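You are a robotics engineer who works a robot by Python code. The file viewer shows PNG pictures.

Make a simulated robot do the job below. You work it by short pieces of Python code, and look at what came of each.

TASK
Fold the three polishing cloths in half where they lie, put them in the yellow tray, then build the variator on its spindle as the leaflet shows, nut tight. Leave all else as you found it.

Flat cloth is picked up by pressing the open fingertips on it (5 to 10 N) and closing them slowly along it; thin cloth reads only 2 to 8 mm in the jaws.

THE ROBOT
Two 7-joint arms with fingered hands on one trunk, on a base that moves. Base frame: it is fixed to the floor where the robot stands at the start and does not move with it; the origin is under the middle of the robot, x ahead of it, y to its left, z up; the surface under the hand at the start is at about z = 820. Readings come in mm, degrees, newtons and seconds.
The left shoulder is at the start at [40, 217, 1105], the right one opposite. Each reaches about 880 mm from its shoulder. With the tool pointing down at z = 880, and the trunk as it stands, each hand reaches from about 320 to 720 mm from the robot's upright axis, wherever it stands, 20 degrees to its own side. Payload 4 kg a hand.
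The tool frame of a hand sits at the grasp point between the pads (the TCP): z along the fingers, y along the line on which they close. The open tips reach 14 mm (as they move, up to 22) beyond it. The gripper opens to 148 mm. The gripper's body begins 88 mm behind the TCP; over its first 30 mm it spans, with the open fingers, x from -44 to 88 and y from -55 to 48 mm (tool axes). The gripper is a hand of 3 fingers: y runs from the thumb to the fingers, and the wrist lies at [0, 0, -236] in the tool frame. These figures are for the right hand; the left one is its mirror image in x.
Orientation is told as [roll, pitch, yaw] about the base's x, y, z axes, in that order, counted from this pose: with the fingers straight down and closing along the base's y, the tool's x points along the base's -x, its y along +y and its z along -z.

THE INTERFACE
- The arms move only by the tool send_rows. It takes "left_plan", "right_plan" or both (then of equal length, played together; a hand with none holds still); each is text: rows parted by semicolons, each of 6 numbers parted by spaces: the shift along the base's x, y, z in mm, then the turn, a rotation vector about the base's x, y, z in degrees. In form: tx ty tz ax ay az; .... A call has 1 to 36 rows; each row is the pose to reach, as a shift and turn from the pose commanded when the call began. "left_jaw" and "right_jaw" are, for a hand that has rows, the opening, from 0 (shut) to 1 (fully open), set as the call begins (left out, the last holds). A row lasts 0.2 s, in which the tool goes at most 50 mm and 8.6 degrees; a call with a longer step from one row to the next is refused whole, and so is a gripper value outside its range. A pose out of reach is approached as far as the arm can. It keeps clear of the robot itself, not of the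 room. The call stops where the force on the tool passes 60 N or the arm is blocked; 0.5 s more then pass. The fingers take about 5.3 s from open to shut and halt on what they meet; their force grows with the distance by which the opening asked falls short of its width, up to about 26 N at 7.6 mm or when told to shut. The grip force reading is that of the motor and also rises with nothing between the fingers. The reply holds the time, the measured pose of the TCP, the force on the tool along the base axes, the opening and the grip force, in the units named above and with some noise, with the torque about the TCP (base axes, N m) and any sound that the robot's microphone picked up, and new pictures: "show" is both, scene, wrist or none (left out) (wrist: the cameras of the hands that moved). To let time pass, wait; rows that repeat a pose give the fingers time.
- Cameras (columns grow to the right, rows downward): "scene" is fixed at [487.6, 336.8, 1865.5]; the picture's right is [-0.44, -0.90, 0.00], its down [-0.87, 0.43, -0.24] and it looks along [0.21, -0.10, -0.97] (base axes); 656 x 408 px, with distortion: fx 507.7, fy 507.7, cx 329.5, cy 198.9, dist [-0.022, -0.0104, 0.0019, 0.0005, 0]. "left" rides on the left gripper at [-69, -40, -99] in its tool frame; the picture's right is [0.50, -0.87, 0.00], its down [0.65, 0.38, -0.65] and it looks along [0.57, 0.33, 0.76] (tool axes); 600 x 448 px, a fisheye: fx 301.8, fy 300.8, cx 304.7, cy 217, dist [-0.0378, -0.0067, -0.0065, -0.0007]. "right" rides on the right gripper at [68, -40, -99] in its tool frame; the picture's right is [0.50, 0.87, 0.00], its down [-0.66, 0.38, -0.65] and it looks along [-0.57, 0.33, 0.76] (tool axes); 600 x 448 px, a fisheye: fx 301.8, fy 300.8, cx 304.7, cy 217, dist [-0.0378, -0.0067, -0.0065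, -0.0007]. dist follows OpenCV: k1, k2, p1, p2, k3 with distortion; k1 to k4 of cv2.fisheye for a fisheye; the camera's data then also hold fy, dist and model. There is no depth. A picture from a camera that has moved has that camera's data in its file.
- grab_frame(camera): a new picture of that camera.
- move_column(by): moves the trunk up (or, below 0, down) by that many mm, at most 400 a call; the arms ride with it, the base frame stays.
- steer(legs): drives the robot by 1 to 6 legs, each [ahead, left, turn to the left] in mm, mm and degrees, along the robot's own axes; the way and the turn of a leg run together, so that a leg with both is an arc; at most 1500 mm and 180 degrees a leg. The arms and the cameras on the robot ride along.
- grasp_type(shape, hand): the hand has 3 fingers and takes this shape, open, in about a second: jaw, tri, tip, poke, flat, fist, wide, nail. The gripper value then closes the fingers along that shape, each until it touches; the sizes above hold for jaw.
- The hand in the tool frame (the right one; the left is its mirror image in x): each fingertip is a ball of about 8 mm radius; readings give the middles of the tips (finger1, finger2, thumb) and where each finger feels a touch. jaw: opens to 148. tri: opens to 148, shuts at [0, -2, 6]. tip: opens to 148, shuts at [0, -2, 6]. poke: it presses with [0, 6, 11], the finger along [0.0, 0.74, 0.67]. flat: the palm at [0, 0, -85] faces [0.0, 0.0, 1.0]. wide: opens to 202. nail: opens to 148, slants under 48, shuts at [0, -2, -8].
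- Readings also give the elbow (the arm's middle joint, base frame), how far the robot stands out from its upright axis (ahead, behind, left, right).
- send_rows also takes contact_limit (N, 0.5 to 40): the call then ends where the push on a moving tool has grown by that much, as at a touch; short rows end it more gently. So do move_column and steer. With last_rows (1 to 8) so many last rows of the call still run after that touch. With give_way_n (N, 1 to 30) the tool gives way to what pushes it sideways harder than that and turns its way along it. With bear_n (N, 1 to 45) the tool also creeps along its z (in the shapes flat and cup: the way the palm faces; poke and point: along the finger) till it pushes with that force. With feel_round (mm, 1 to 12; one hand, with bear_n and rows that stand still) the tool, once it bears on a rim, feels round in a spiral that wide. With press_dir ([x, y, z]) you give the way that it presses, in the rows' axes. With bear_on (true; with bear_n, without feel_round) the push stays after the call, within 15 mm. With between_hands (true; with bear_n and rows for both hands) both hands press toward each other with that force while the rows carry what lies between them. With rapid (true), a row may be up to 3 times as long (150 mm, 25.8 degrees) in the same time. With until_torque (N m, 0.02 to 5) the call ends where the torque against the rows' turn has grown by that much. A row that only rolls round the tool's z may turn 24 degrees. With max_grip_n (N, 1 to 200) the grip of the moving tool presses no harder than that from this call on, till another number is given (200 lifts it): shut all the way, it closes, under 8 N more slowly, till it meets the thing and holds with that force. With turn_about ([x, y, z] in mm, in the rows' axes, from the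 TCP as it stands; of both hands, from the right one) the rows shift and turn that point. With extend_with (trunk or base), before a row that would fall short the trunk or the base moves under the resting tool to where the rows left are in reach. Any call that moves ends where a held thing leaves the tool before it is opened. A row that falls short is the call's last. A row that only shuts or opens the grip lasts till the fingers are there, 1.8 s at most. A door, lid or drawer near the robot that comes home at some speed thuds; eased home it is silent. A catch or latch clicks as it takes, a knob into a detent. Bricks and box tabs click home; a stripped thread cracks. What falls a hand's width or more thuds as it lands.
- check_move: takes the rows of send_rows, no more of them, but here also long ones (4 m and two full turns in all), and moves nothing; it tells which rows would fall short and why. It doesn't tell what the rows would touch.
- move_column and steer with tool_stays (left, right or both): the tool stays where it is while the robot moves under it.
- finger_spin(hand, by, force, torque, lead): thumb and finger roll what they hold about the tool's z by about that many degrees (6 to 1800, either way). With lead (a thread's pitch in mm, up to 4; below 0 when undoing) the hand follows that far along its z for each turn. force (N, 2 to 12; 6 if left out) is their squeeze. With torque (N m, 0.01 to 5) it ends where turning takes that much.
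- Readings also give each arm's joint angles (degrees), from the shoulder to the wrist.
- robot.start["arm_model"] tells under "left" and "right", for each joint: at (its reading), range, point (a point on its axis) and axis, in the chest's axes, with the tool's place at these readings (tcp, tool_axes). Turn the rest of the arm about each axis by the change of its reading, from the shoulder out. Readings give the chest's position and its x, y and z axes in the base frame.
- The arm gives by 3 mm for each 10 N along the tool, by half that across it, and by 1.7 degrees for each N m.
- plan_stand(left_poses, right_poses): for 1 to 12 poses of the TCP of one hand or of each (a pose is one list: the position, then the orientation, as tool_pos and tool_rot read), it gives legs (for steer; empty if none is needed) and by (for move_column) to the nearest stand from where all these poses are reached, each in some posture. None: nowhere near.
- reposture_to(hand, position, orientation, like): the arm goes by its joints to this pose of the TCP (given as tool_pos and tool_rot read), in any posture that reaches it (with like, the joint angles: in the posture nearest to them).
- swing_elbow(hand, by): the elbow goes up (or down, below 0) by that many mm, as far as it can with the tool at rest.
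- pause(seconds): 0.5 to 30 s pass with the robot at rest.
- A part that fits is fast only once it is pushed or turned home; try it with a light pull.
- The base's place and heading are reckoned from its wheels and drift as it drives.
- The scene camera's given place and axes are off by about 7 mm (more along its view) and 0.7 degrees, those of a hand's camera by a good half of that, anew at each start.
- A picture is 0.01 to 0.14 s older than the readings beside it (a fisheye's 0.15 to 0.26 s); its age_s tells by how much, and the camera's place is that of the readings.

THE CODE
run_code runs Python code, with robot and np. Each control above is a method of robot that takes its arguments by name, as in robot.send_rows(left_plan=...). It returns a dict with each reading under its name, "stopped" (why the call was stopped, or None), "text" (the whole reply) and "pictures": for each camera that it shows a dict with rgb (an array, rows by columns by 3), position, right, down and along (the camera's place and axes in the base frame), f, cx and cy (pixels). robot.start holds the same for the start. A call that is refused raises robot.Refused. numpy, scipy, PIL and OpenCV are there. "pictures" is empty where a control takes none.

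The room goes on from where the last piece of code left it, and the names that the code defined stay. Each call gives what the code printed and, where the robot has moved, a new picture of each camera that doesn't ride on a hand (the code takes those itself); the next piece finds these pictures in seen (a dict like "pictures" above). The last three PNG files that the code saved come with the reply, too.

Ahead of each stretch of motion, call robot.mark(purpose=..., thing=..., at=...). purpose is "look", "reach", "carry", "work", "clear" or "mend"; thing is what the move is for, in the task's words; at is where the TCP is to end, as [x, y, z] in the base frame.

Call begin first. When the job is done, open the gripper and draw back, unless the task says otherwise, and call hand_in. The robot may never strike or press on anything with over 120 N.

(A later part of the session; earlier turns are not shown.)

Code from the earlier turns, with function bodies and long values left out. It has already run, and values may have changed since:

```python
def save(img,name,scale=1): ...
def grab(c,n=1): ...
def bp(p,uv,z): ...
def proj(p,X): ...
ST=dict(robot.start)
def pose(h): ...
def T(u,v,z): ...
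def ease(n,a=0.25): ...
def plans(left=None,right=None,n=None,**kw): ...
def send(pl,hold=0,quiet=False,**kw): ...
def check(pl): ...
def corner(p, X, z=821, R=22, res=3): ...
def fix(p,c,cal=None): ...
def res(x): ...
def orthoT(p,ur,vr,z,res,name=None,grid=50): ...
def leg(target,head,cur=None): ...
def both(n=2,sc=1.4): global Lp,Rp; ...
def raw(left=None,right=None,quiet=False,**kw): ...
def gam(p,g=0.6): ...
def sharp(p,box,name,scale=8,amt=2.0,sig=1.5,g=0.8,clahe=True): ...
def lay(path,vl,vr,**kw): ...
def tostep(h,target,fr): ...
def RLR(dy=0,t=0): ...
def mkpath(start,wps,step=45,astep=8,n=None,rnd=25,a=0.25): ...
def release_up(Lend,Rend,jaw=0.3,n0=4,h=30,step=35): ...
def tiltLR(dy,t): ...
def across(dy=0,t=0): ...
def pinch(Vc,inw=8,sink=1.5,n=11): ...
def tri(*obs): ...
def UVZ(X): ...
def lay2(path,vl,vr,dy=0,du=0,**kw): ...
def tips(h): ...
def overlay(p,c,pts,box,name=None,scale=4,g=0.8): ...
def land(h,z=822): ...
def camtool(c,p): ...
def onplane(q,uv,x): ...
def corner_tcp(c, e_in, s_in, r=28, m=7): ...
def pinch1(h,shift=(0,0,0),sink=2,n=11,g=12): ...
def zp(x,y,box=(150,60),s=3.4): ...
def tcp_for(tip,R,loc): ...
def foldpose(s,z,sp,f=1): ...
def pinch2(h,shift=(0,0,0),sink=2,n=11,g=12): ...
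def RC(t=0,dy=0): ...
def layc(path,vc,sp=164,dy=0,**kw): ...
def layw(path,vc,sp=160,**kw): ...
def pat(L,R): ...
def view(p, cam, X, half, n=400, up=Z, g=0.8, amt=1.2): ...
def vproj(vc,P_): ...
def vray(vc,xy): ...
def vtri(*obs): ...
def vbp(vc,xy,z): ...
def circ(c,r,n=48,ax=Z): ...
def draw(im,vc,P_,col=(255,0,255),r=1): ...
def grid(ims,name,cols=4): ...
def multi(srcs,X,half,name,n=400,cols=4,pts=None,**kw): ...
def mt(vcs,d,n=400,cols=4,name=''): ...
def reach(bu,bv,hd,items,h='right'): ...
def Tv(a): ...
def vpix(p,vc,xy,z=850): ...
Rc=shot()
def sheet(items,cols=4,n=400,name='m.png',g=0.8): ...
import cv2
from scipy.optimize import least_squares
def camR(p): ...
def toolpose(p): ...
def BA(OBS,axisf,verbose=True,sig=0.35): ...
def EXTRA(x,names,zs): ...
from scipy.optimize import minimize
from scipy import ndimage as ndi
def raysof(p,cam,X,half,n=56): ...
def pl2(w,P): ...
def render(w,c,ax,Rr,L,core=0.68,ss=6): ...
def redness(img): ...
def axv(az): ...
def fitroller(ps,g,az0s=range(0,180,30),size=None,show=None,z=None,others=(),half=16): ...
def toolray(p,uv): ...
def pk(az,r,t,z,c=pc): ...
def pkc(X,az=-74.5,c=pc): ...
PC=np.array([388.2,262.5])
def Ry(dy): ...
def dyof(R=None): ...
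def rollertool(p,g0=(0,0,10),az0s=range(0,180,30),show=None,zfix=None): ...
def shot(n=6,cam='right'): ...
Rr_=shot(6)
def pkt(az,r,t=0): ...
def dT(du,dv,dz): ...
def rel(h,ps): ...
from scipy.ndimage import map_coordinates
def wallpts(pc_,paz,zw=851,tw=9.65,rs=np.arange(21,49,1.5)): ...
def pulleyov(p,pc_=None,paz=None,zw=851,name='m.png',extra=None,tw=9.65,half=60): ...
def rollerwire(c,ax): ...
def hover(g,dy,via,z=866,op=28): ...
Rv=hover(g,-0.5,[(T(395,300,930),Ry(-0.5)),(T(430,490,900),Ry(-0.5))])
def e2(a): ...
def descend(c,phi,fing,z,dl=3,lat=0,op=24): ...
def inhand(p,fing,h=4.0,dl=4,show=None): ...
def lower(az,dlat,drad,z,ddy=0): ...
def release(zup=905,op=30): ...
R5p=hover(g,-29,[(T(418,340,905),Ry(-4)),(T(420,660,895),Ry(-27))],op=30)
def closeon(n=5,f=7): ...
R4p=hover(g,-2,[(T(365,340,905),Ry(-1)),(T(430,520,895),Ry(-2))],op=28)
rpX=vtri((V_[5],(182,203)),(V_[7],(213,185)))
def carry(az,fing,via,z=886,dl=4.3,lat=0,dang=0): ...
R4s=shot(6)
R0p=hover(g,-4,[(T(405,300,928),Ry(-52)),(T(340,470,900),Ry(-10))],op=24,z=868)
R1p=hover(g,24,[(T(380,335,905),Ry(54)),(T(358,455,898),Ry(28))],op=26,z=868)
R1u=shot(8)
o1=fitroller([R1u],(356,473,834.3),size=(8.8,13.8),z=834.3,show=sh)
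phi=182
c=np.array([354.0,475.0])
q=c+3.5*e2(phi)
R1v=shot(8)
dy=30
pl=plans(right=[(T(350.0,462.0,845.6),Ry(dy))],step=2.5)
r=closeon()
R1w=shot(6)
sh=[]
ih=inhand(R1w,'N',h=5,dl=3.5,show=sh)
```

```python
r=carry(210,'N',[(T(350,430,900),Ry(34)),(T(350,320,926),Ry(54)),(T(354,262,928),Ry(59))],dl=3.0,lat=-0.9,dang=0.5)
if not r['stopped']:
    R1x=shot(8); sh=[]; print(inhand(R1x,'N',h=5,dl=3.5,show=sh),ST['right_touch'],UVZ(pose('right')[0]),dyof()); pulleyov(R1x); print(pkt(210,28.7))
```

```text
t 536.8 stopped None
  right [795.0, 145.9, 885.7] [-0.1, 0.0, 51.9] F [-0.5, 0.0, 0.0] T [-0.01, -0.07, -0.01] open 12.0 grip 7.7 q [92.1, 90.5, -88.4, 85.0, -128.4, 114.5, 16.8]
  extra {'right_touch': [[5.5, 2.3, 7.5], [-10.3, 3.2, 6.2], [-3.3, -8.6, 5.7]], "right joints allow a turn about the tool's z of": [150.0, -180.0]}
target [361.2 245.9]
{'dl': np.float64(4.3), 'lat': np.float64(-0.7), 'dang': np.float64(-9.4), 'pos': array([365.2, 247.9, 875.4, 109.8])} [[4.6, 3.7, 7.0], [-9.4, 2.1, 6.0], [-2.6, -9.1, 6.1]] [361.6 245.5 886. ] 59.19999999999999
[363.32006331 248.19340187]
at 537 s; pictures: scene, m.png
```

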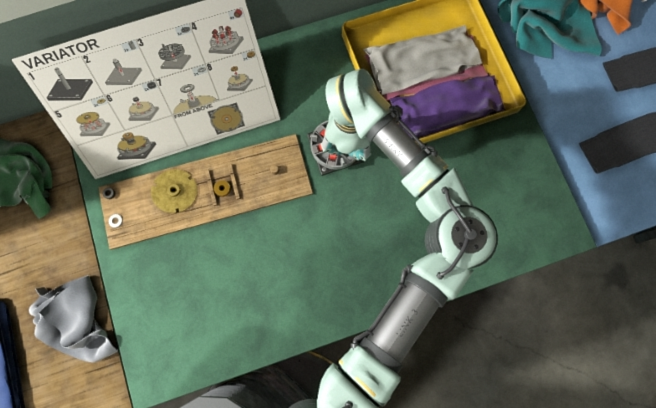

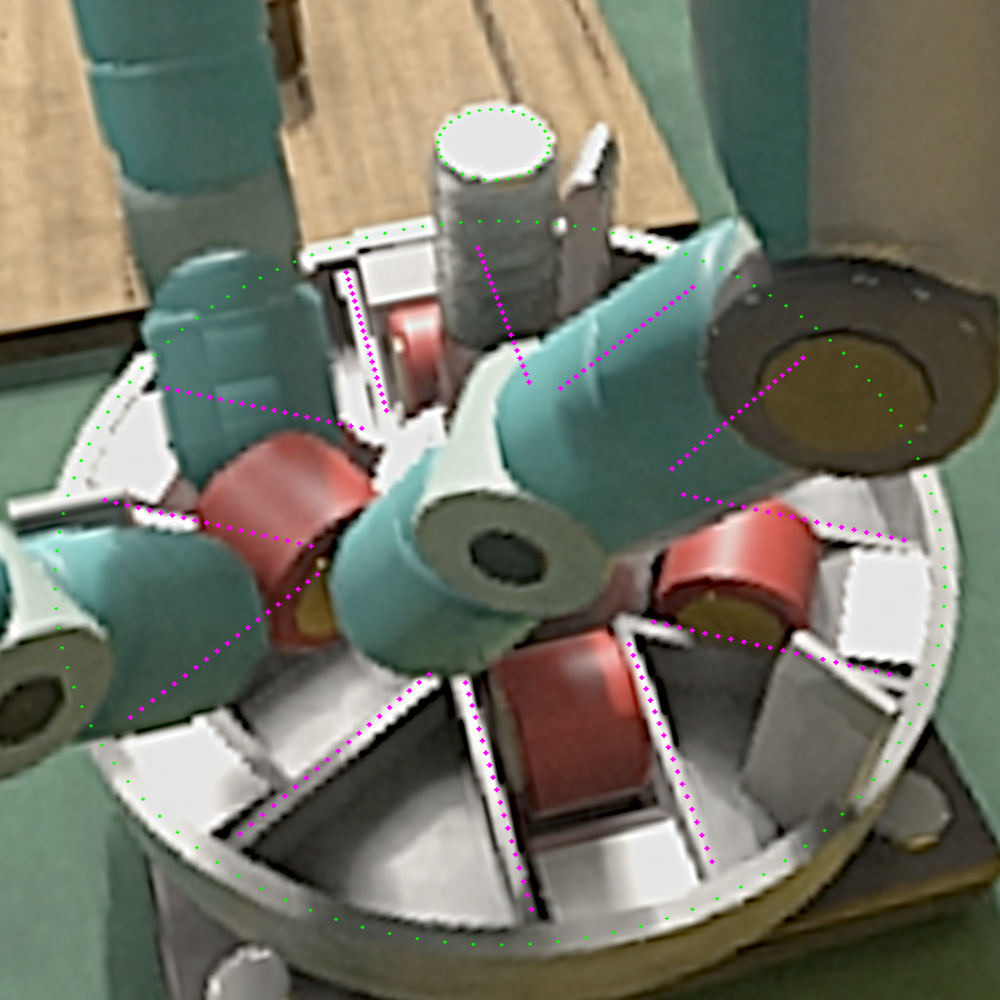

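```python
r=lower(210,-0.8,0.6,872.3,ddy=0.5)
print(UVZ(pose('right')[0]),r['right_touch'],r['right_ft_force'])
if pose('right')[0][2]<875:
    r=release(zup=928,op=22)
R1y=shot(6); pulleyov(R1y)
```

```text
t 539.2 stopped None
  right [794.6, 146.5, 872.2] [0.0, 0.0, 52.4] F [-0.5, -0.5, 0.5] T [0.07, -0.1, 0.0] open 11.8 grip 7.2 q [90.6, 90.6, -89.4, 85.2, -126.2, 110.9, 18.3]
  extra {'right_touch': [[5.6, 3.7, 7.1], [-10.1, 2.8, 6.1], [-2.9, -8.7, 5.9]], "right joints allow a turn about the tool's z of": [150.0, -190.0]}
[360.5 246.3 872.2] [[5.6, 3.7, 7.1], [-10.1, 2.8, 6.1], [-2.9, -8.7, 5.9]] [-0.5, -0.5, 0.5]
t 541.6 stopped None
  right [794.3, 147.3, 928.5] [0.0, 0.0, 52.4] F [-0.2, -0.7, -0.9] T [0.13, -0.05, -0.01] open 22.1 grip 0.1 q [94.7, 89.7, -82.9, 84.4, -136.3, 127.0, 9.2]
  extra {"right joints allow a turn about the tool's z of": [160.0, -180.0]}
at 542 s; pictures: scene, m.png
```

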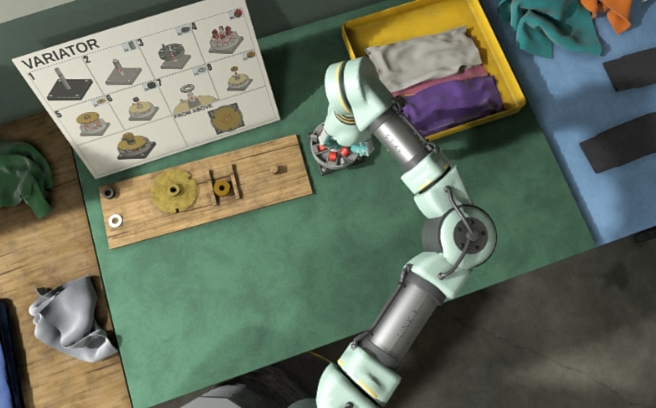

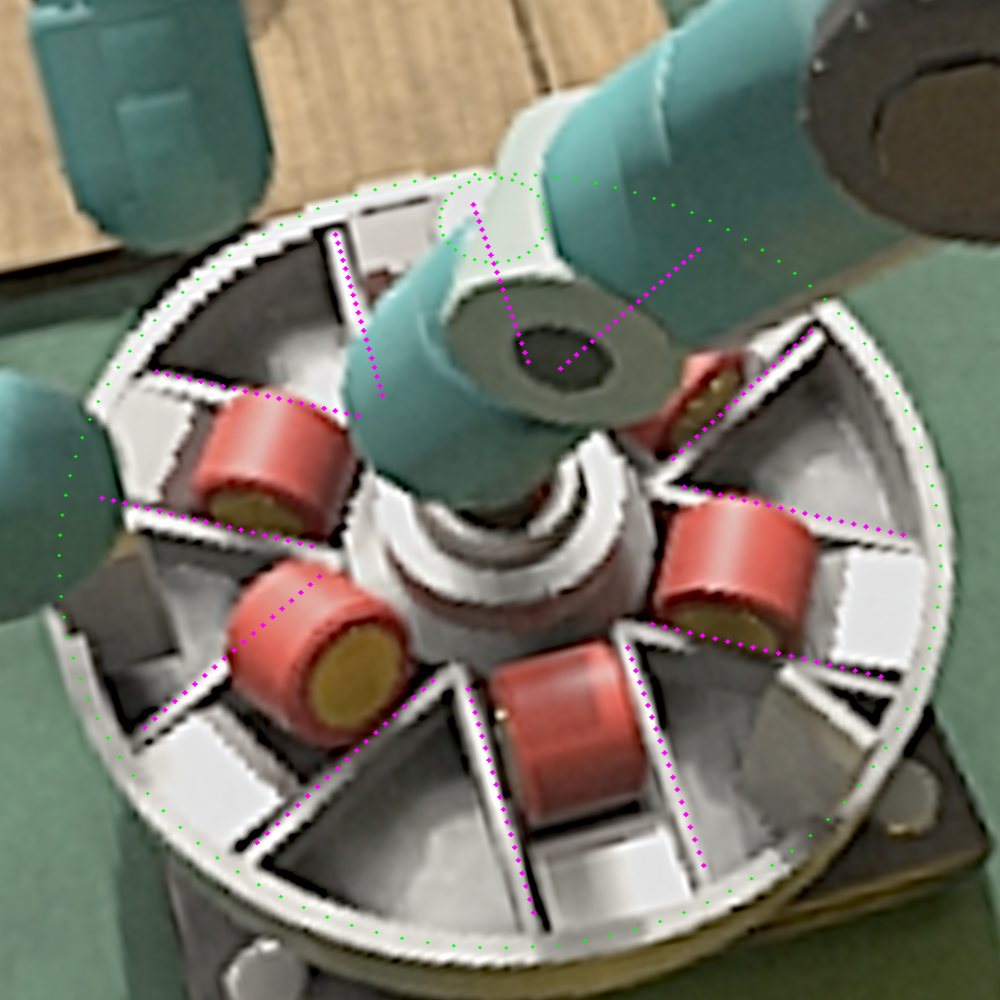

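```python
def redness2(img):
    R,G_,B=img[...,0],img[...,1],img[...,2]
    return np.clip(((R-G_)/(R+12)-0.08)/0.15,0,1)*np.clip(1.5-(G_-B)/(R-G_+3)*1.2,0,1)
def fit5(ps,c0,az0,el0,zs,half=14,masks=()):
    ws=[raysof(p,'right',Tv(c0),half) for p in ps]
    for w in ws:
        w['m']=redness2(w['img']); I=w['img']; teal=(I[...,2]>I[...,0]*1.15)&(I[...,2]>I[...,1]*0.9); w['w']=1.0-ndi.binary_dilation(teal,iterations=2)
        for o in masks: w['w']*=1-ndi.binary_dilation(render(w,Tv(o[:3]),axv(o[3]),9,14,core=0)>0.3,iterations=1)
    out=[];sh=[]
    for z in zs:
        def un(x): return Tv((x[0],x[1],z)),axv(x[2]*5)*np.cos(np.radians(x[3]*5))+np.array([0,0,np.sin(np.radians(x[3]*5))]),8.8,13.8
        def cost(x): return sum((w['w']*(ndi.gaussian_filter(render(w,*un(x),ss=3),0.8)-w['m'])**2).sum() for w in ws)
        x0=np.array([c0[0],c0[1],az0/5,el0/5]); s=minimize(cost,x0,method='Nelder-Mead',options=dict(initial_simplex=np.vstack([x0,x0+np.diag([1.5,1.5,2,2])])))
        d=s.x[:2]-PC; print(z,'rad',round(d@e2(210),1),'lat',round(d@e2(300),1),'az',round(s.x[2]*5,1),'el',round(s.x[3]*5,1),round(s.fun,1))
        for w in ws:
            im=cv2.resize(w['img'],(400,400),interpolation=cv2.INTER_CUBIC).clip(0,255).astype(np.uint8)
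            m=cv2.resize(render(w,*un(s.x)),(400,400),interpolation=cv2.INTER_CUBIC)>0.5
            im[m^ndi.binary_erosion(m)]=(0,255,255); sh.append(im)
    return sh
sh=fit5([R1y],list(pkt(210,28.7))+[853],300,25,[851,854,857],masks=[list(pkt(150,27))+[850,60]]); grid(sh,'m.png',3)
Sx=grab('scene',10); sharp(Sx,(300,115,375,180),'s.png',scale=12)
```

```text
851 rad 28.0 lat -1.9 az 301.1 el 24.9 248.8
854 rad 28.7 lat -0.8 az 301.4 el 24.0 212.1
857 rad 29.4 lat 0.3 az 301.1 el 23.0 180.4
at 542 s; pictures: m.png, s.png
```

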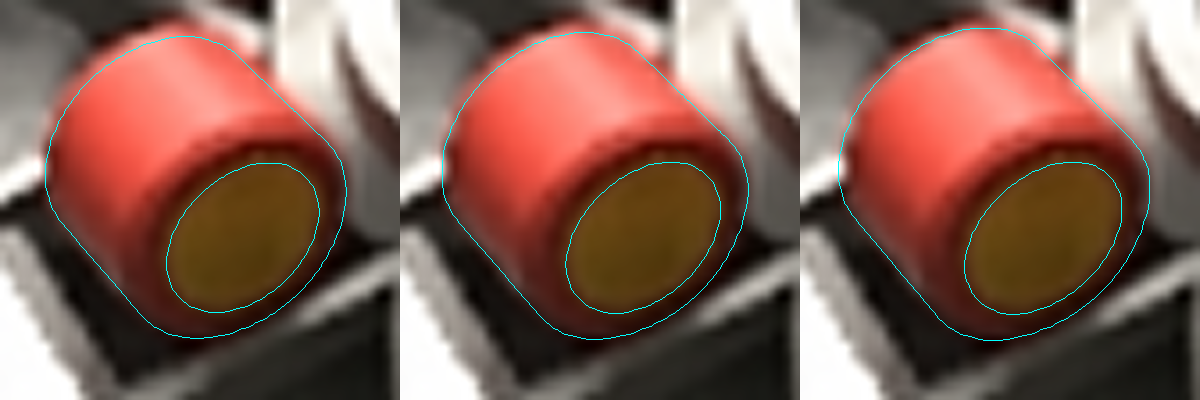

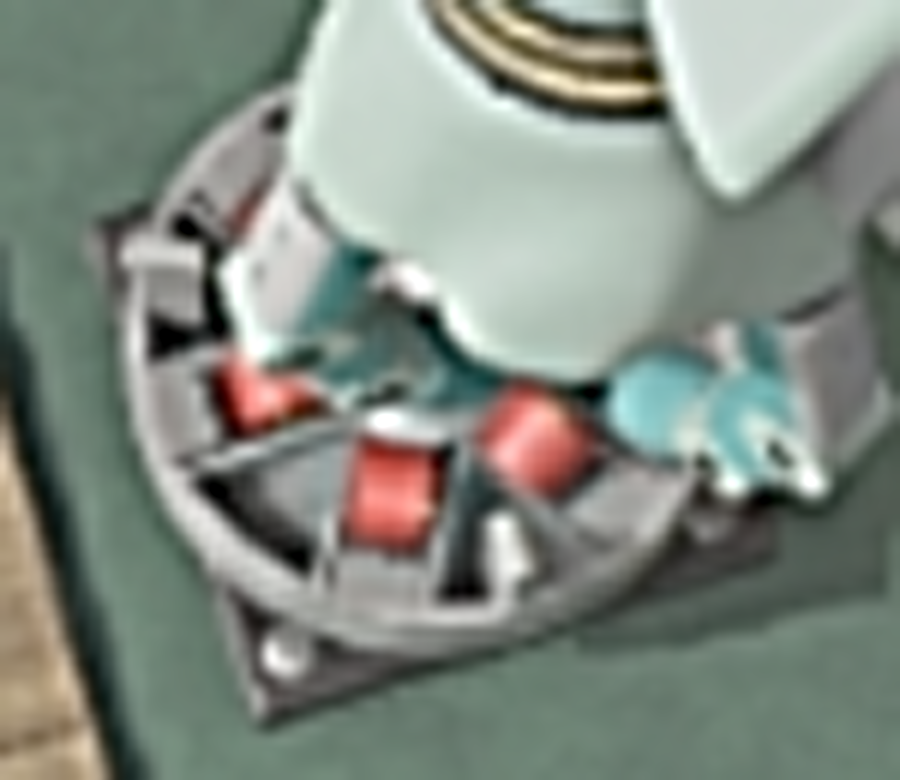

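```python
robot.mark(purpose='mend',thing='roller',at=list(map(float,T(PC[0],PC[1],876))))
pl=plans(right=[(T(PC[0]-2,PC[1]-1,927),Ry(47)),(T(PC[0],PC[1],915),Ry(45)),(T(PC[0],PC[1],884),Ry(45))],step=12)
r=send(pl,right_jaw=42/148)
if not r['stopped']:
    r=raw(right=[(0,0,-3),(0,0,-6),(0,0,-8)],contact_limit=3); print(UVZ(pose('right')[0]),r['right_fingertips'])
R1z=shot(6); pulleyov(R1z); print(ST['right_ft_force'])
```

```text
t 544.3 stopped None
  right [824.6, 158.9, 883.9] [0.3, 0.1, 38.1] F [0.1, 0.1, -0.2] T [0.0, 0.01, 0.02] open 41.4 grip 0.1 q [86.8, 85.1, -82.8, 78.7, -129.0, 115.0, 29.4]
  extra {"right joints allow a turn about the tool's z of": [140.0, -200.0]}
t 545.5 stopped stopped in row 3 (right hand): the force on the tool changed by as much as was asked; the commanded pose now lies on the row's line, as far along as the tool got
  right [824.3, 158.9, 879.4] [0.4, 0.2, 38.1] F [0.4, 0.4, 0.7] T [0.03, 0.12, -0.01] open 41.6 grip 0.1 q [86.0, 85.2, -82.9, 78.7, -128.4, 114.1, 29.9]
  extra {'right_touch': [[26.0, 9.5, 14.9], None, None], "right joints allow a turn about the tool's z of": [140.0, -200.0], 'stopped in row 3 (right hand)': "the force on the tool changed by as much as was asked; the commanded pose now lies on the row's line, as far along as the tool got"}
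[388.4 262.4 879.4] [[25.1, 15.4, 6.0], [-25.5, 14.3, 6.0], [0.0, -29.1, 6.5]]
[0.1, 0.2, 0.4]
at 546 s; pictures: scene, m.png
```

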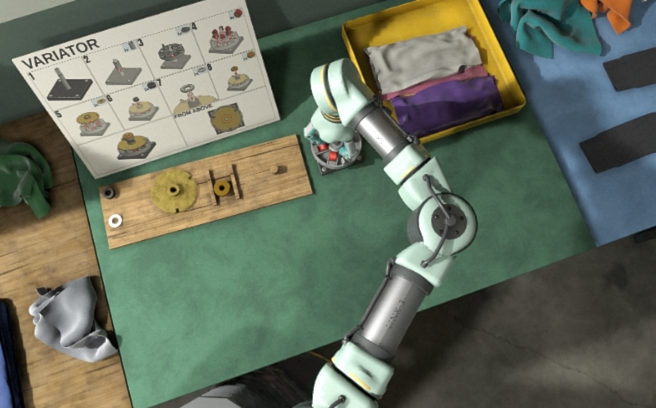

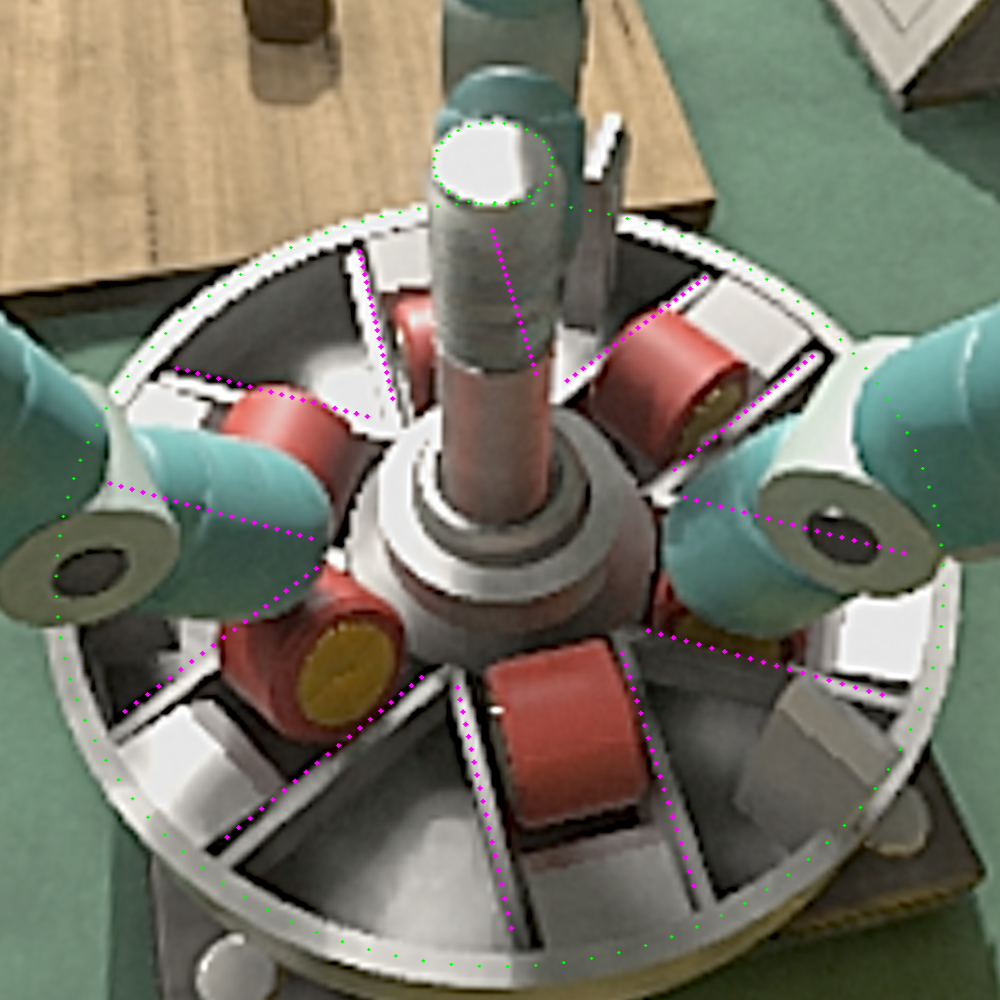

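```python
r=raw(right=[(0,0,-0.3,0,0,3),(0,0,-0.8,0,0,7),(0,0,-1.3,0,0,11),(0,0,-1.8,0,0,14),(0,0,-2,0,0,16)],contact_limit=6); print(UVZ(pose('right')[0]),dyof())
R2a=shot(6); pulleyov(R2a); print(ST['right_ft_force'])
```

```text
t 547.5 stopped None
  right [824.5, 158.2, 877.8] [-0.1, 0.1, 53.8] F [-0.6, 0.1, 0.5] T [-0.03, -0.11, 0.01] open 41.2 grip 0.1 q [85.8, 85.4, -82.9, 79.1, -128.2, 113.2, 14.9]
  extra {"right joints allow a turn about the tool's z of": [160.0, -180.0]}
[388.7 261.7 877.8] 61.100174533013785
[-1.2, 0.1, 0.6]
at 548 s; pictures: scene, m.png
```

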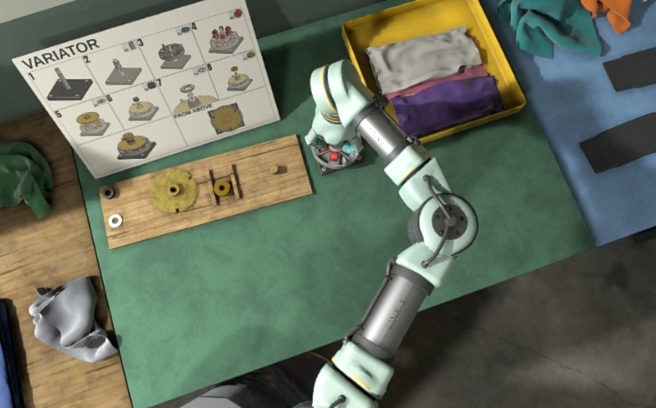

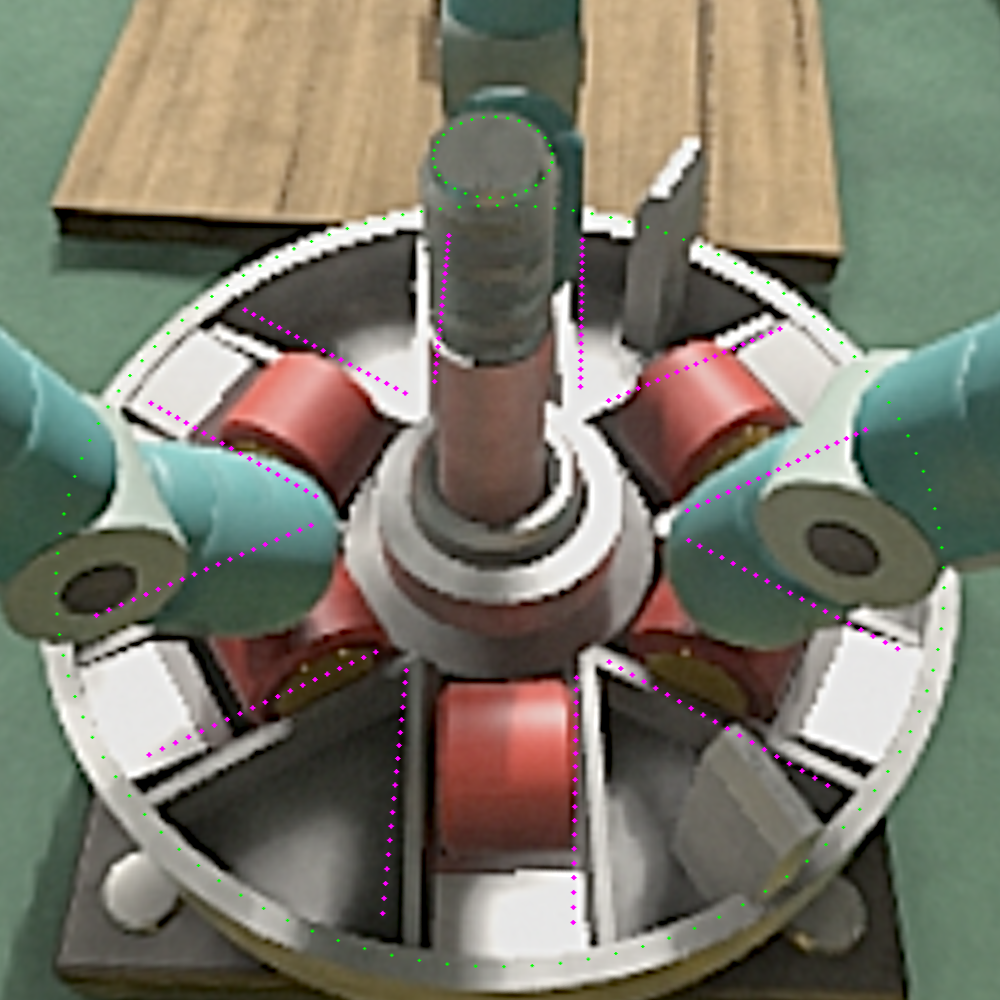

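```python
robot.mark(purpose='clear',thing='roller',at=list(map(float,T(PC[0],PC[1],930))))
r=raw(right=[(0,0,8),(0,0,25),(0,0,44),(0,0,52)],right_jaw=50/148)
R2b=shot(8); pulleyov(R2b,paz=3.8,pc_=np.array([388.4,261.7]))
srcs=[('right',R5p),('right',R0p),('right',R1p),('right',Rr_),('right',R4p),('right',Rc)]
vv=multi(srcs,T(399.4,619.3,836),56,'o1.png',n=530,cols=3,g=1.0)
```

```text
t 549.4 stopped None
  right [824.2, 158.0, 929.6] [-0.1, 0.1, 53.8] F [-0.7, 0.0, -0.1] T [0.0, -0.12, 0.01] open 49.1 grip 0.0 q [92.6, 84.5, -80.5, 78.1, -137.7, 127.2, 6.4]
  extra {"right joints allow a turn about the tool's z of": [170.0, -180.0]}
at 550 s; pictures: scene, m.png, o1.png
```

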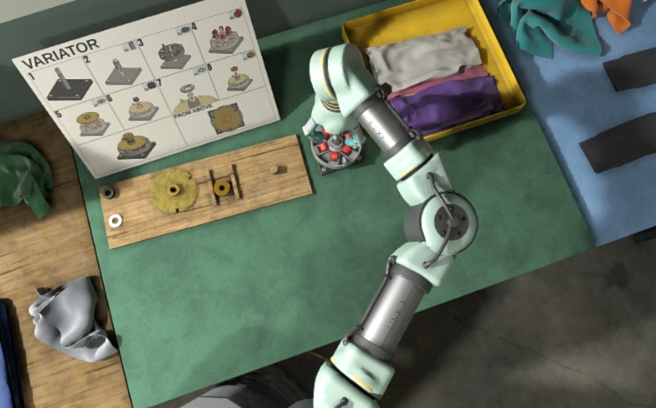

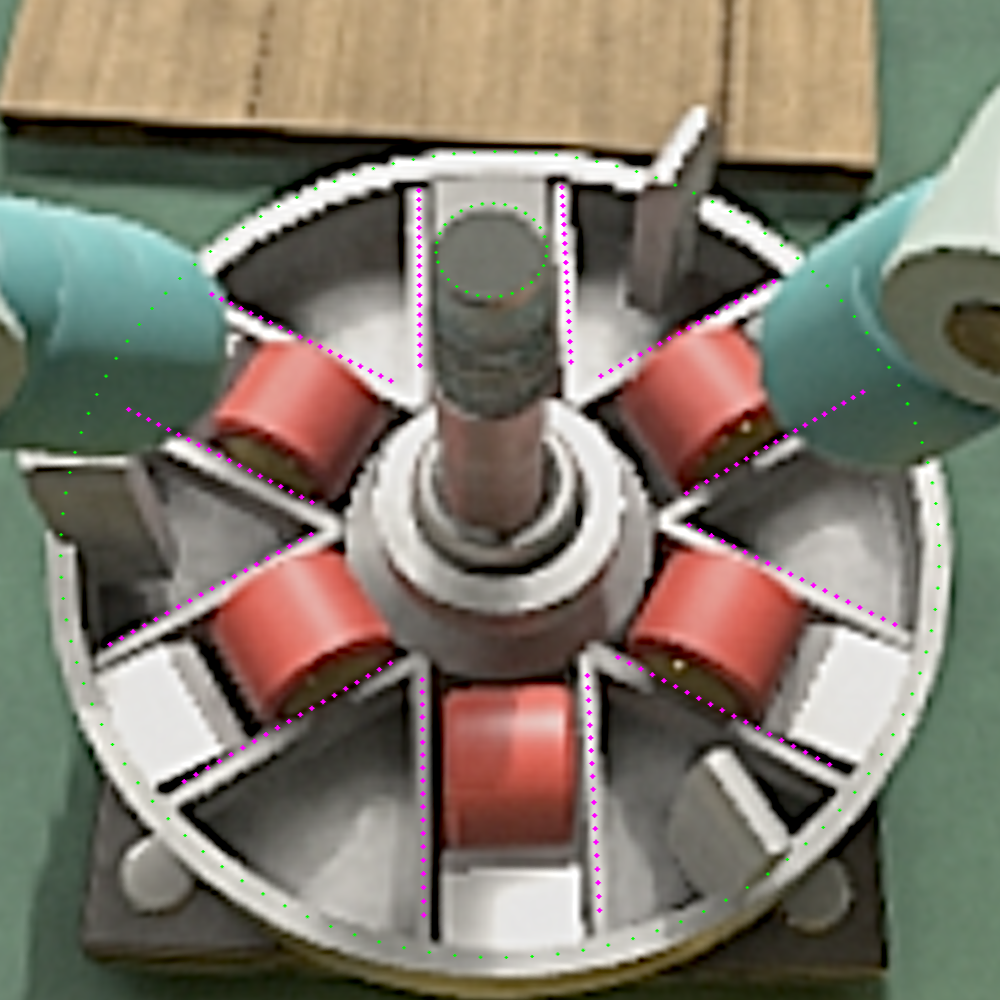

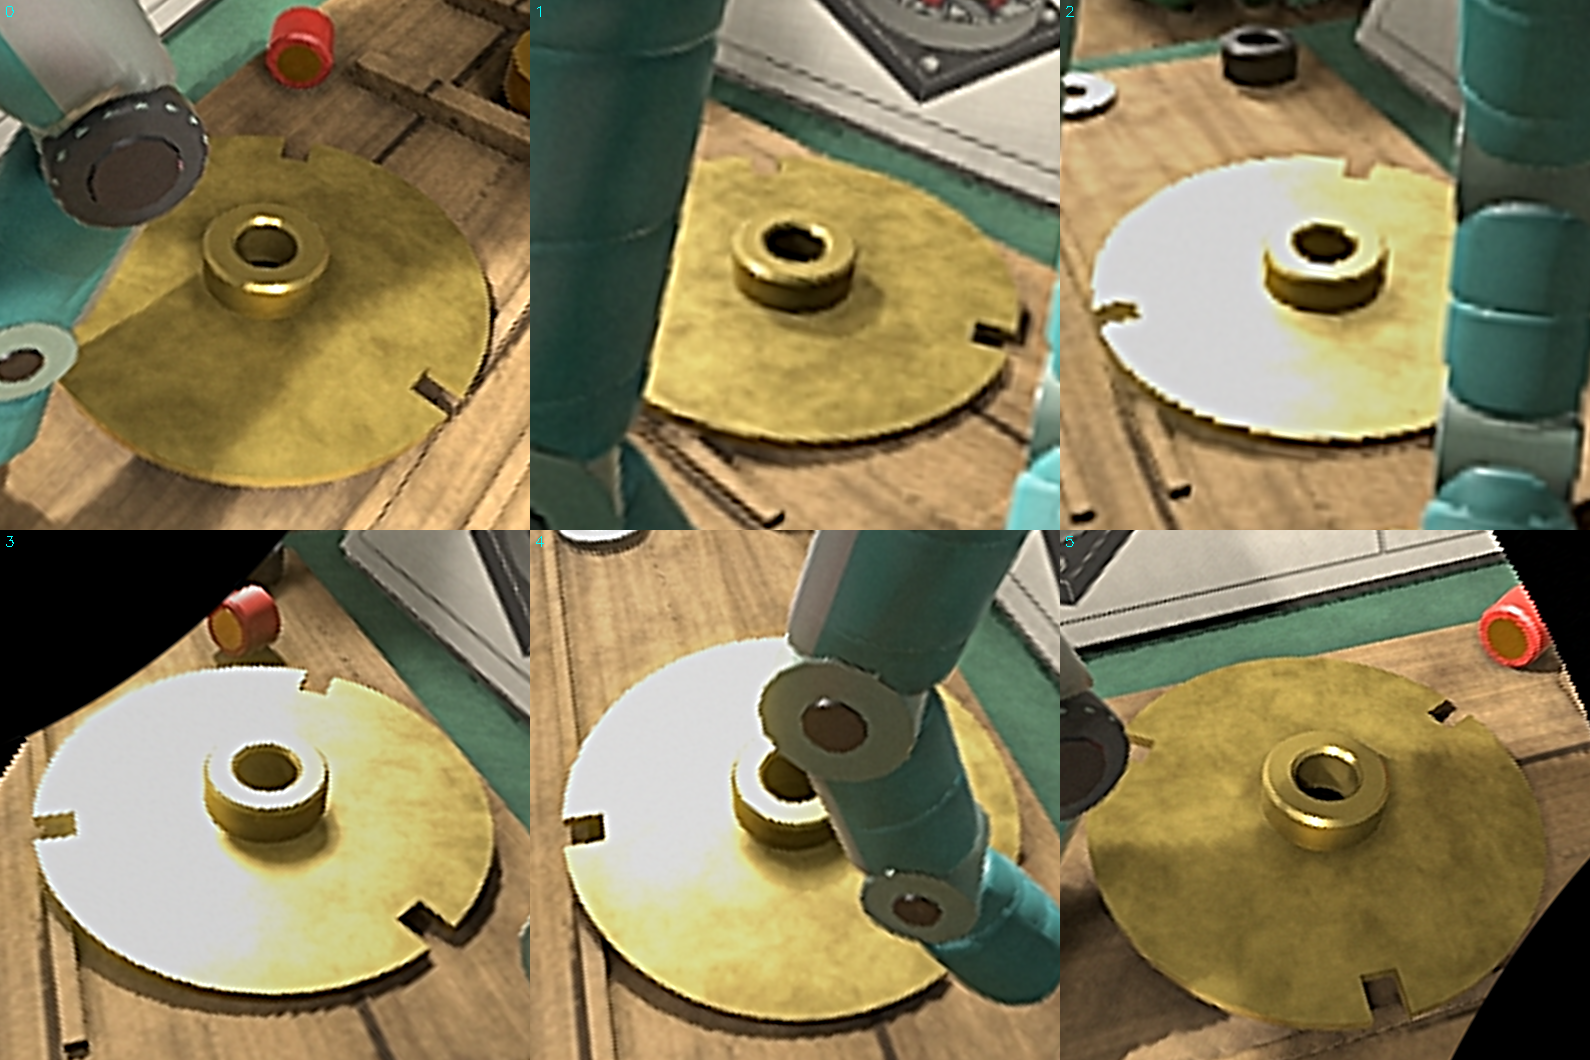

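```python
PC=np.array([388.4,261.7]); PAZ=4.3
c0=rpX[0]
for k,obs in {'A+':{0:(415,383),3:(76,286),4:(74,286),5:(301,446)},'A-':{0:(432,372),3:(76,308),4:(74,311),5:(335,439)},'B+u':{0:(283,158),3:(420,371),5:(370,183)},'B-u':{0:(308,160),3:(400,385),5:(383,194)},'hub':{0:(266,243),1:(264,242),2:(264,242),3:(266,238),5:(266,240)}}.items():
    X,e=vtri(*[(vv[i],xy) for i,xy in obs.items()]); d=UVZ(X)-UVZ(c0); print(k,UVZ(X),e,'r',np.hypot(*d[:2]).round(1),'az',np.degrees(np.arctan2(d[1],d[0])).round(1))
orthoT(fix(Rr_,'right'),(340,460),(560,680),834,7,'o1.png',20)
orthoT(fix(R4s,'right'),(328,448),(200,325),871,7,'o2.png',20)
```

```text
A+ [360.1 625.8 835.1] [0.63, 0.51, 0.08, 0.66] r 39.8 az 170.6
A- [359.2 620.1 833.8] [0.57, 0.46, 0.19, 0.3] r 40.2 az 178.9
B+u [418.9 585.2 830.1] [0.74, 0.64, 0.22] r 39.3 az -60.2
B-u [413.7 583.2 830.4] [1.16, 0.56, 0.83] r 38.8 az -68.4
hub [399.4 618.8 842.5] [0.1, 0.75, 0.73, 0.6, 0.89] r 0.5 az -90.0
at 550 s; pictures: o1.png, o2.png
```

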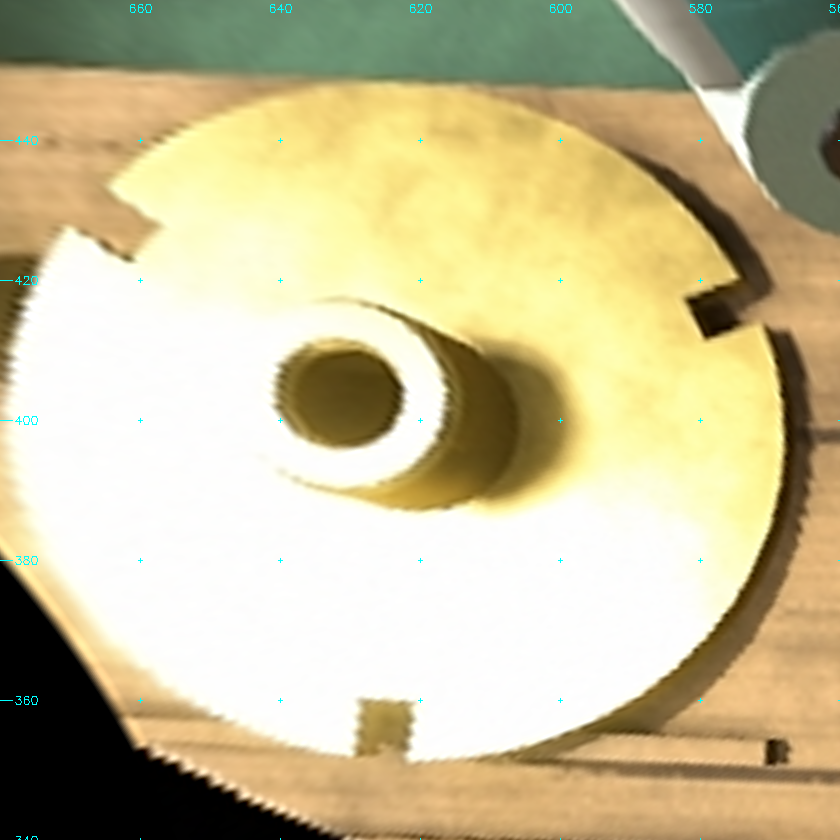

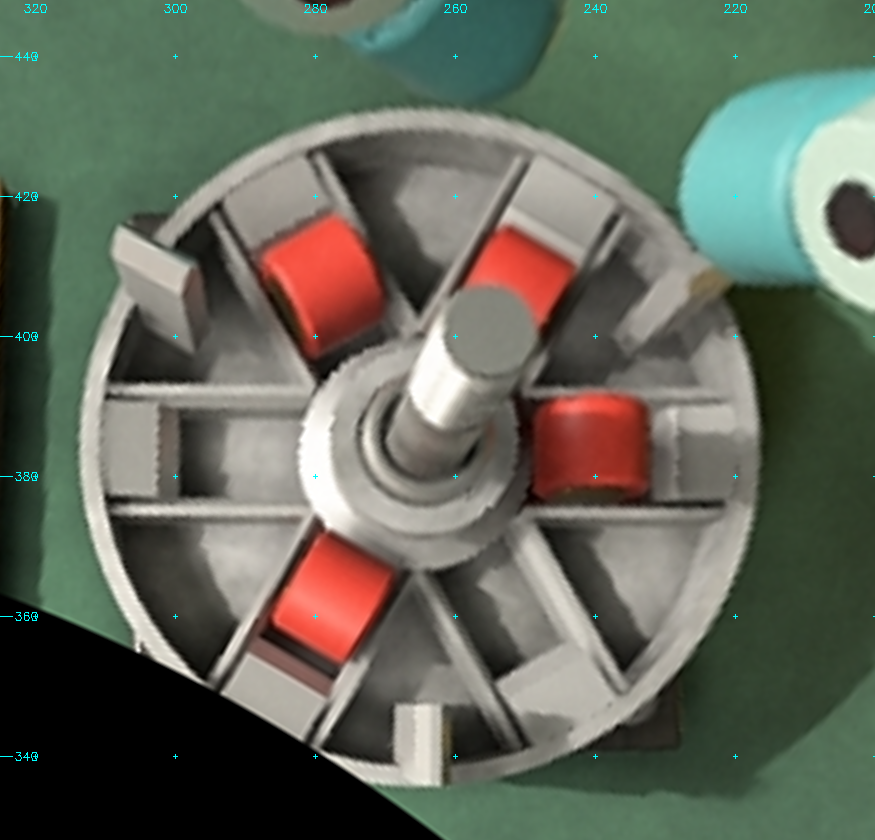

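```python
RP=np.array([399.4,619.0])
robot.mark(purpose='reach',thing='ramp plate',at=list(map(float,T(RP[0],RP[1],849))))
pl=plans(right=[(T(390,320,930),Ry(65)),(T(398,585,900),Ry(84)),(T(RP[0],RP[1],885),Ry(85)),(T(RP[0],RP[1],872),Ry(85))],step=32)
r=send(pl,right_jaw=42/148)
Q1=shot(8); save(Q1['rgb'],'r.png',1.6); print(UVZ(pose('right')[0]),dyof())
vq=multi([('right',Q1)],T(399.4,619.3,836),56,'o1.png',n=1000,cols=1,g=1.0)
```

```text
t 553.4 stopped None
  right [880.2, 512.7, 872.2] [0.2, -0.1, 78.0] F [-1.6, 0.1, 1.5] T [-0.01, -0.27, 0.02] open 41.2 grip 0.0 q [83.6, 46.8, -77.6, 81.6, -136.0, 119.4, 27.6]
  extra {"right joints allow a turn about the tool's z of": [160.0, -210.0]}
[399.  620.5 872.3] 85.19999999999999
at 554 s; pictures: scene, r.png, o1.png
```

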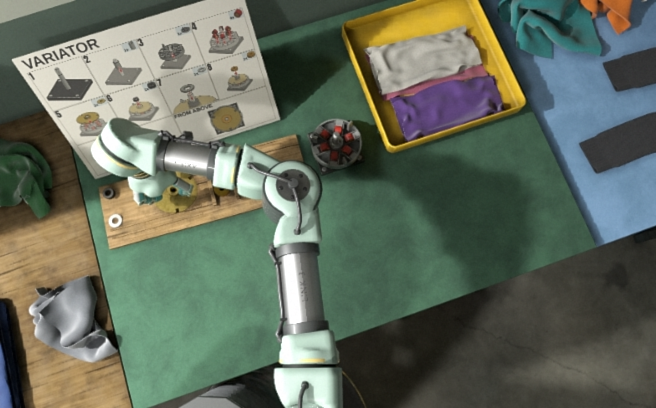

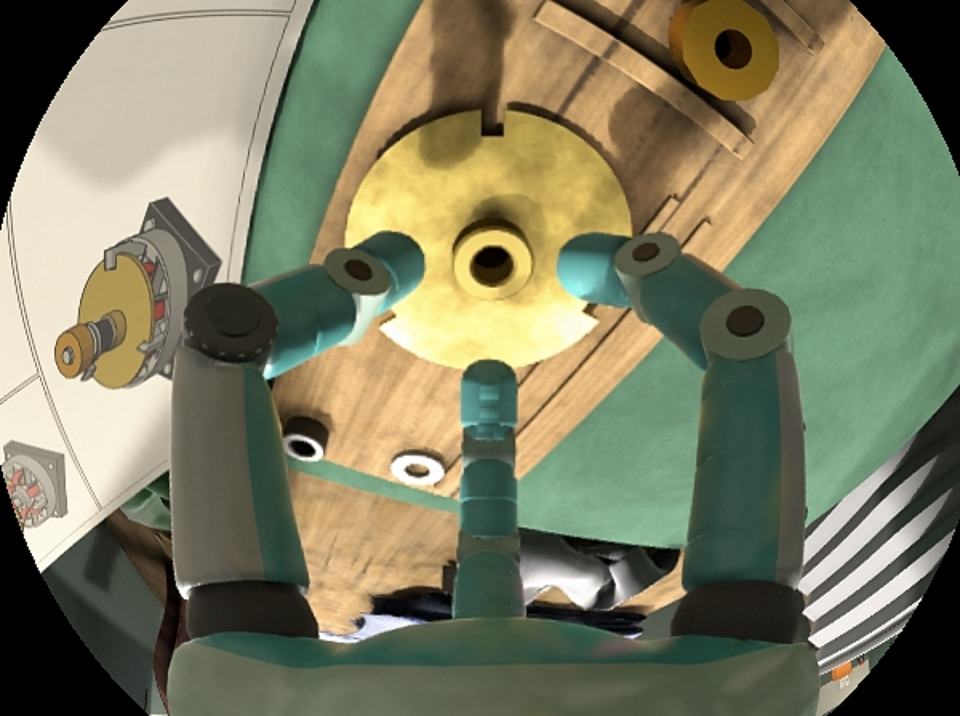

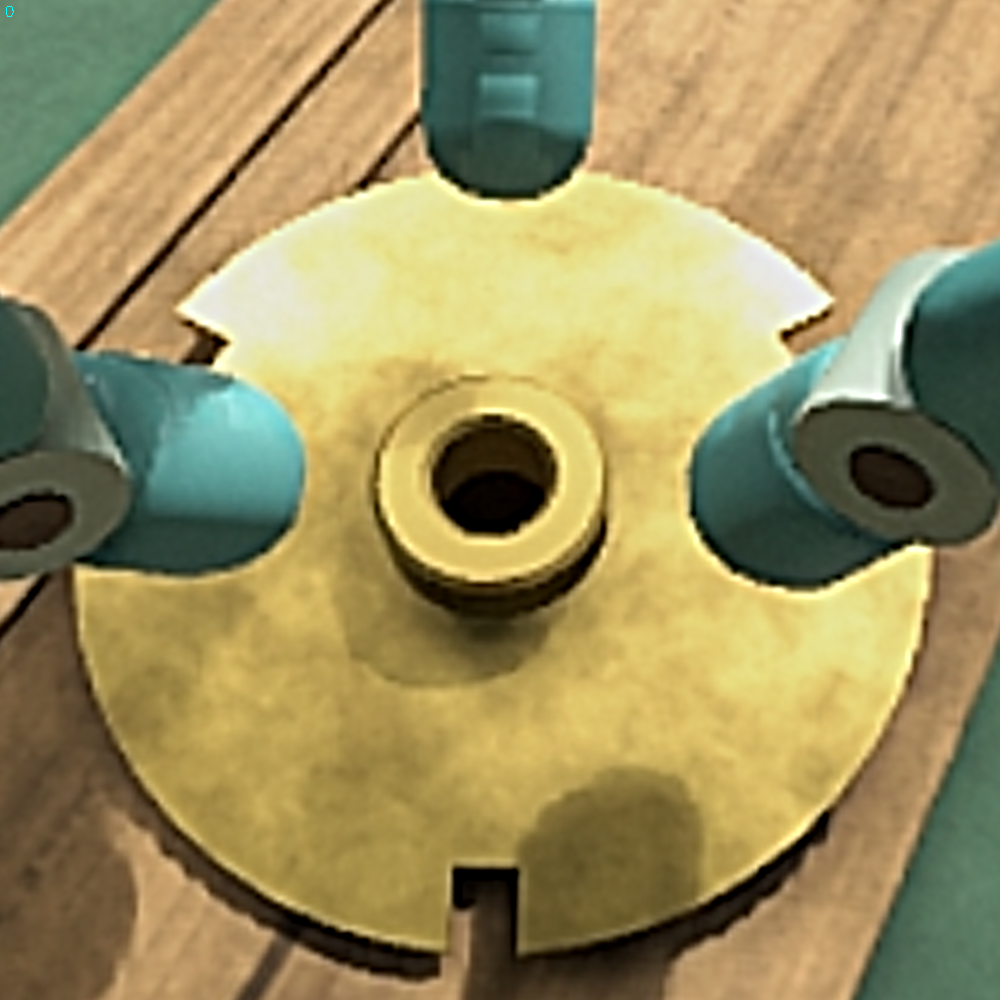

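```python
VV=dict(enumerate(vv)); VV[9]=vq[0]
res_={}
for k,obs in {'A+':{0:(415,383),3:(76,286),4:(74,286),5:(301,446),9:(228,340)},'B+u':{0:(283,158),3:(420,371),5:(370,183),9:(518,869)},'B-u':{0:(308,160),3:(400,385),5:(383,194),9:(452,868)},'C+':{3:(302,157),5:(87,218),9:(778,333)},'hub':{0:(266,243),1:(264,242),2:(264,242),3:(266,238),5:(266,240),9:(493,474)}}.items():
    X,e=vtri(*[(VV[i],xy) for i,xy in obs.items()]); res_[k]=UVZ(X); d=UVZ(X)-UVZ(c0); print(k,UVZ(X),e,'r',np.hypot(*d[:2]).round(1),'az',np.degrees(np.arctan2(d[1],d[0])).round(1))
# single-view circle fit in Q1 with known shape
pts=[(76,600),(90,680),(130,775),(200,855),(300,918),(400,945),(600,940),(700,905),(800,835),(870,750),(915,650),(930,570),(800,275),(720,218),(640,185),(370,182),(290,215),(220,268)]
def f(x):
    n=np.array([x[3],x[4],1.]); n/=np.linalg.norm(n); c=T(x[0],x[1],833); out=[]
    for xy in pts:
        A=vbp(vq[0],xy,900);B=vbp(vq[0],xy,800); s=((c-A)@n)/((B-A)@n); out.append(np.linalg.norm(A+s*(B-A)-c)-x[2])
    return out
s=least_squares(lambda x:f([x[0],x[1],x[2],0,0]),[399,619,48]); print(s.x,np.round(s.fun,1))
s=least_squares(f,[399,619,48,0,0]); print(s.x,np.round(s.fun,1))
for z in (841,843,845): print(z,UVZ(vbp(vq[0],(493,474),z)))
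```

```text
A+ [360.  625.6 835. ] [0.47, 0.55, 0.17, 0.81, 0.56] r 39.9 az 170.9
B+u [419. 585. 830.] [0.75, 0.73, 0.15, 0.43] r 39.5 az -60.3
B-u [413.5 582.6 830.3] [0.86, 0.71, 1.33, 1.24] r 39.3 az -69.0
C+ [419.7 651.8 840.7] [0.23, 0.62, 0.41] r 38.3 az 58.0
hub [399.3 618.7 842.5] [0.12, 0.72, 0.69, 0.66, 0.94, 0.38] r 0.6 az -99.5
[398.265436   621.16459176  50.0536858 ] [-1.9 -1.1  0.2  0.9  1.4  1.1  0.7  0.4 -0.3 -0.9 -1.2 -1.1  0.   0.8
  1.1  1.   0.2 -1.4]
[ 3.98698394e+02  6.19132839e+02  4.84420729e+01 -5.48673488e-03
 -1.21333694e-01] [-0.4 -0.2  0.4  0.4  0.3 -0.2 -0.3 -0.1 -0.1 -0.   0.1  0.4 -0.2 -0.1
 -0.2  0.4  0.4 -0.4]
841 [398.6 619.2 841. ]
843 [399.2 618.2 843. ]
845 [399.7 617.1 845. ]
at 554 s; pictures: none, as the robot has not moved
```

```python
def discframe(x):
    n=T(-x[3],-x[4],1)-T(0,0,0); n/=np.linalg.norm(n); e1=axv(0)-n*(axv(0)@n); e1/=np.linalg.norm(e1); return T(x[0],x[1],x[2]),n,e1,np.cross(n,e1)
def edgepts(p,x,R=48.3,w=3.0,skip=(175,-65,55)):
    pf=fix(p,'right'); c,n,e1,e2_=discframe(x); I=p['rgb'].astype(np.float32); out=[]
    for az in np.arange(0,360,4.):
        if min(abs((az-s+180)%360-180) for s in skip)<9: continue
        d=np.cos(np.radians(az))*e1+np.sin(np.radians(az))*e2_; rs=np.arange(R-w-1,R+w+1.01,0.2)
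        uv=np.array(proj(pf,c+rs[:,None]*d))
        if uv.min()<3 or uv[:,0].max()>596 or uv[:,1].max()>444: continue
        col=np.stack([map_coordinates(I[...,k],[uv[:,1],uv[:,0]],order=1) for k in range(3)],1)
        if (col[:,2]>col[:,0]*1.02).any(): continue
        gr=col[:4].mean(0)
        if gr[1]<0.8*gr[0]: continue
        f=col[:,1]; g=-np.gradient(ndi.gaussian_filter1d(f,1.5)); i=np.argmax(g[4:-4])+4
        if g[i]/gr[1]>0.012: out.append(uv[i])
    return pf,np.array(out)
x=np.array([399.4,620.2,835.2,0.01,0.14,48.3])
for it,w in enumerate((3,1.8)):
    E=[edgepts(p,x,x[5],w) for p in (Q1,R5p,R0p,R1p,Rr_,R4p,Rc,Rv)]
    def f(x):
        c,n,_,_=discframe(x); out=[]
        for pf,uv in E:
            C=np.array(pf['position'])
            for q_ in uv:
                D=bp(pf,q_,800)-C; s=((c-C)@n)/(D@n); out.append((np.linalg.norm(C+s*D-c)-x[5])*abs(D@n)/np.linalg.norm(D))
        return np.array(out)
    s=least_squares(f,x,loss='soft_l1',f_scale=0.4); x=s.x; print(np.round(x,3),[len(e[1]) for e in E],np.median(abs(s.fun)).round(2))
DX=x.copy(); c,n,_,_=discframe(DX); print('tilt',np.degrees(np.arctan(np.hypot(x[3],x[4]))),'up az',np.degrees(np.arctan2(x[4],x[3])))
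hubT=T(399.3,618.7,842.5); print('hub top along n',(hubT-c)@n,'off',np.round(hubT-c-n*((hubT-c)@n),1))
ims=[]
for p in (Q1,R5p,Rc,Rr_,R0p,R1p):
    im,vc=view(p,'right',c,56,530,g=0.9); im=np.ascontiguousarray(im); draw(im,vc,circ(c,DX[5],90,n)); draw(im,vc,circ(c,13,30,n),(0,255,255)); draw(im,vc,circ(c+n*((hubT-c)@n),12.5,30,n)); ims.append(im)
grid(ims,'m.png',3)
```

```text
[3.99144e+02 6.20102e+02 8.33895e+02 1.30000e-02 1.19000e-01 4.84460e+01] [61, 46, 29, 43, 57, 57, 35, 54] 0.35
[3.99172e+02 6.20157e+02 8.33600e+02 4.00000e-03 1.15000e-01 4.84700e+01] [61, 47, 33, 55, 65, 65, 36, 59] 0.34
tilt 6.562118001716605 up az 87.97318098466086
hub top along n 9.008059994503903 off [ 0.1 -0.4 -0. ]
at 554 s; pictures: m.png
```

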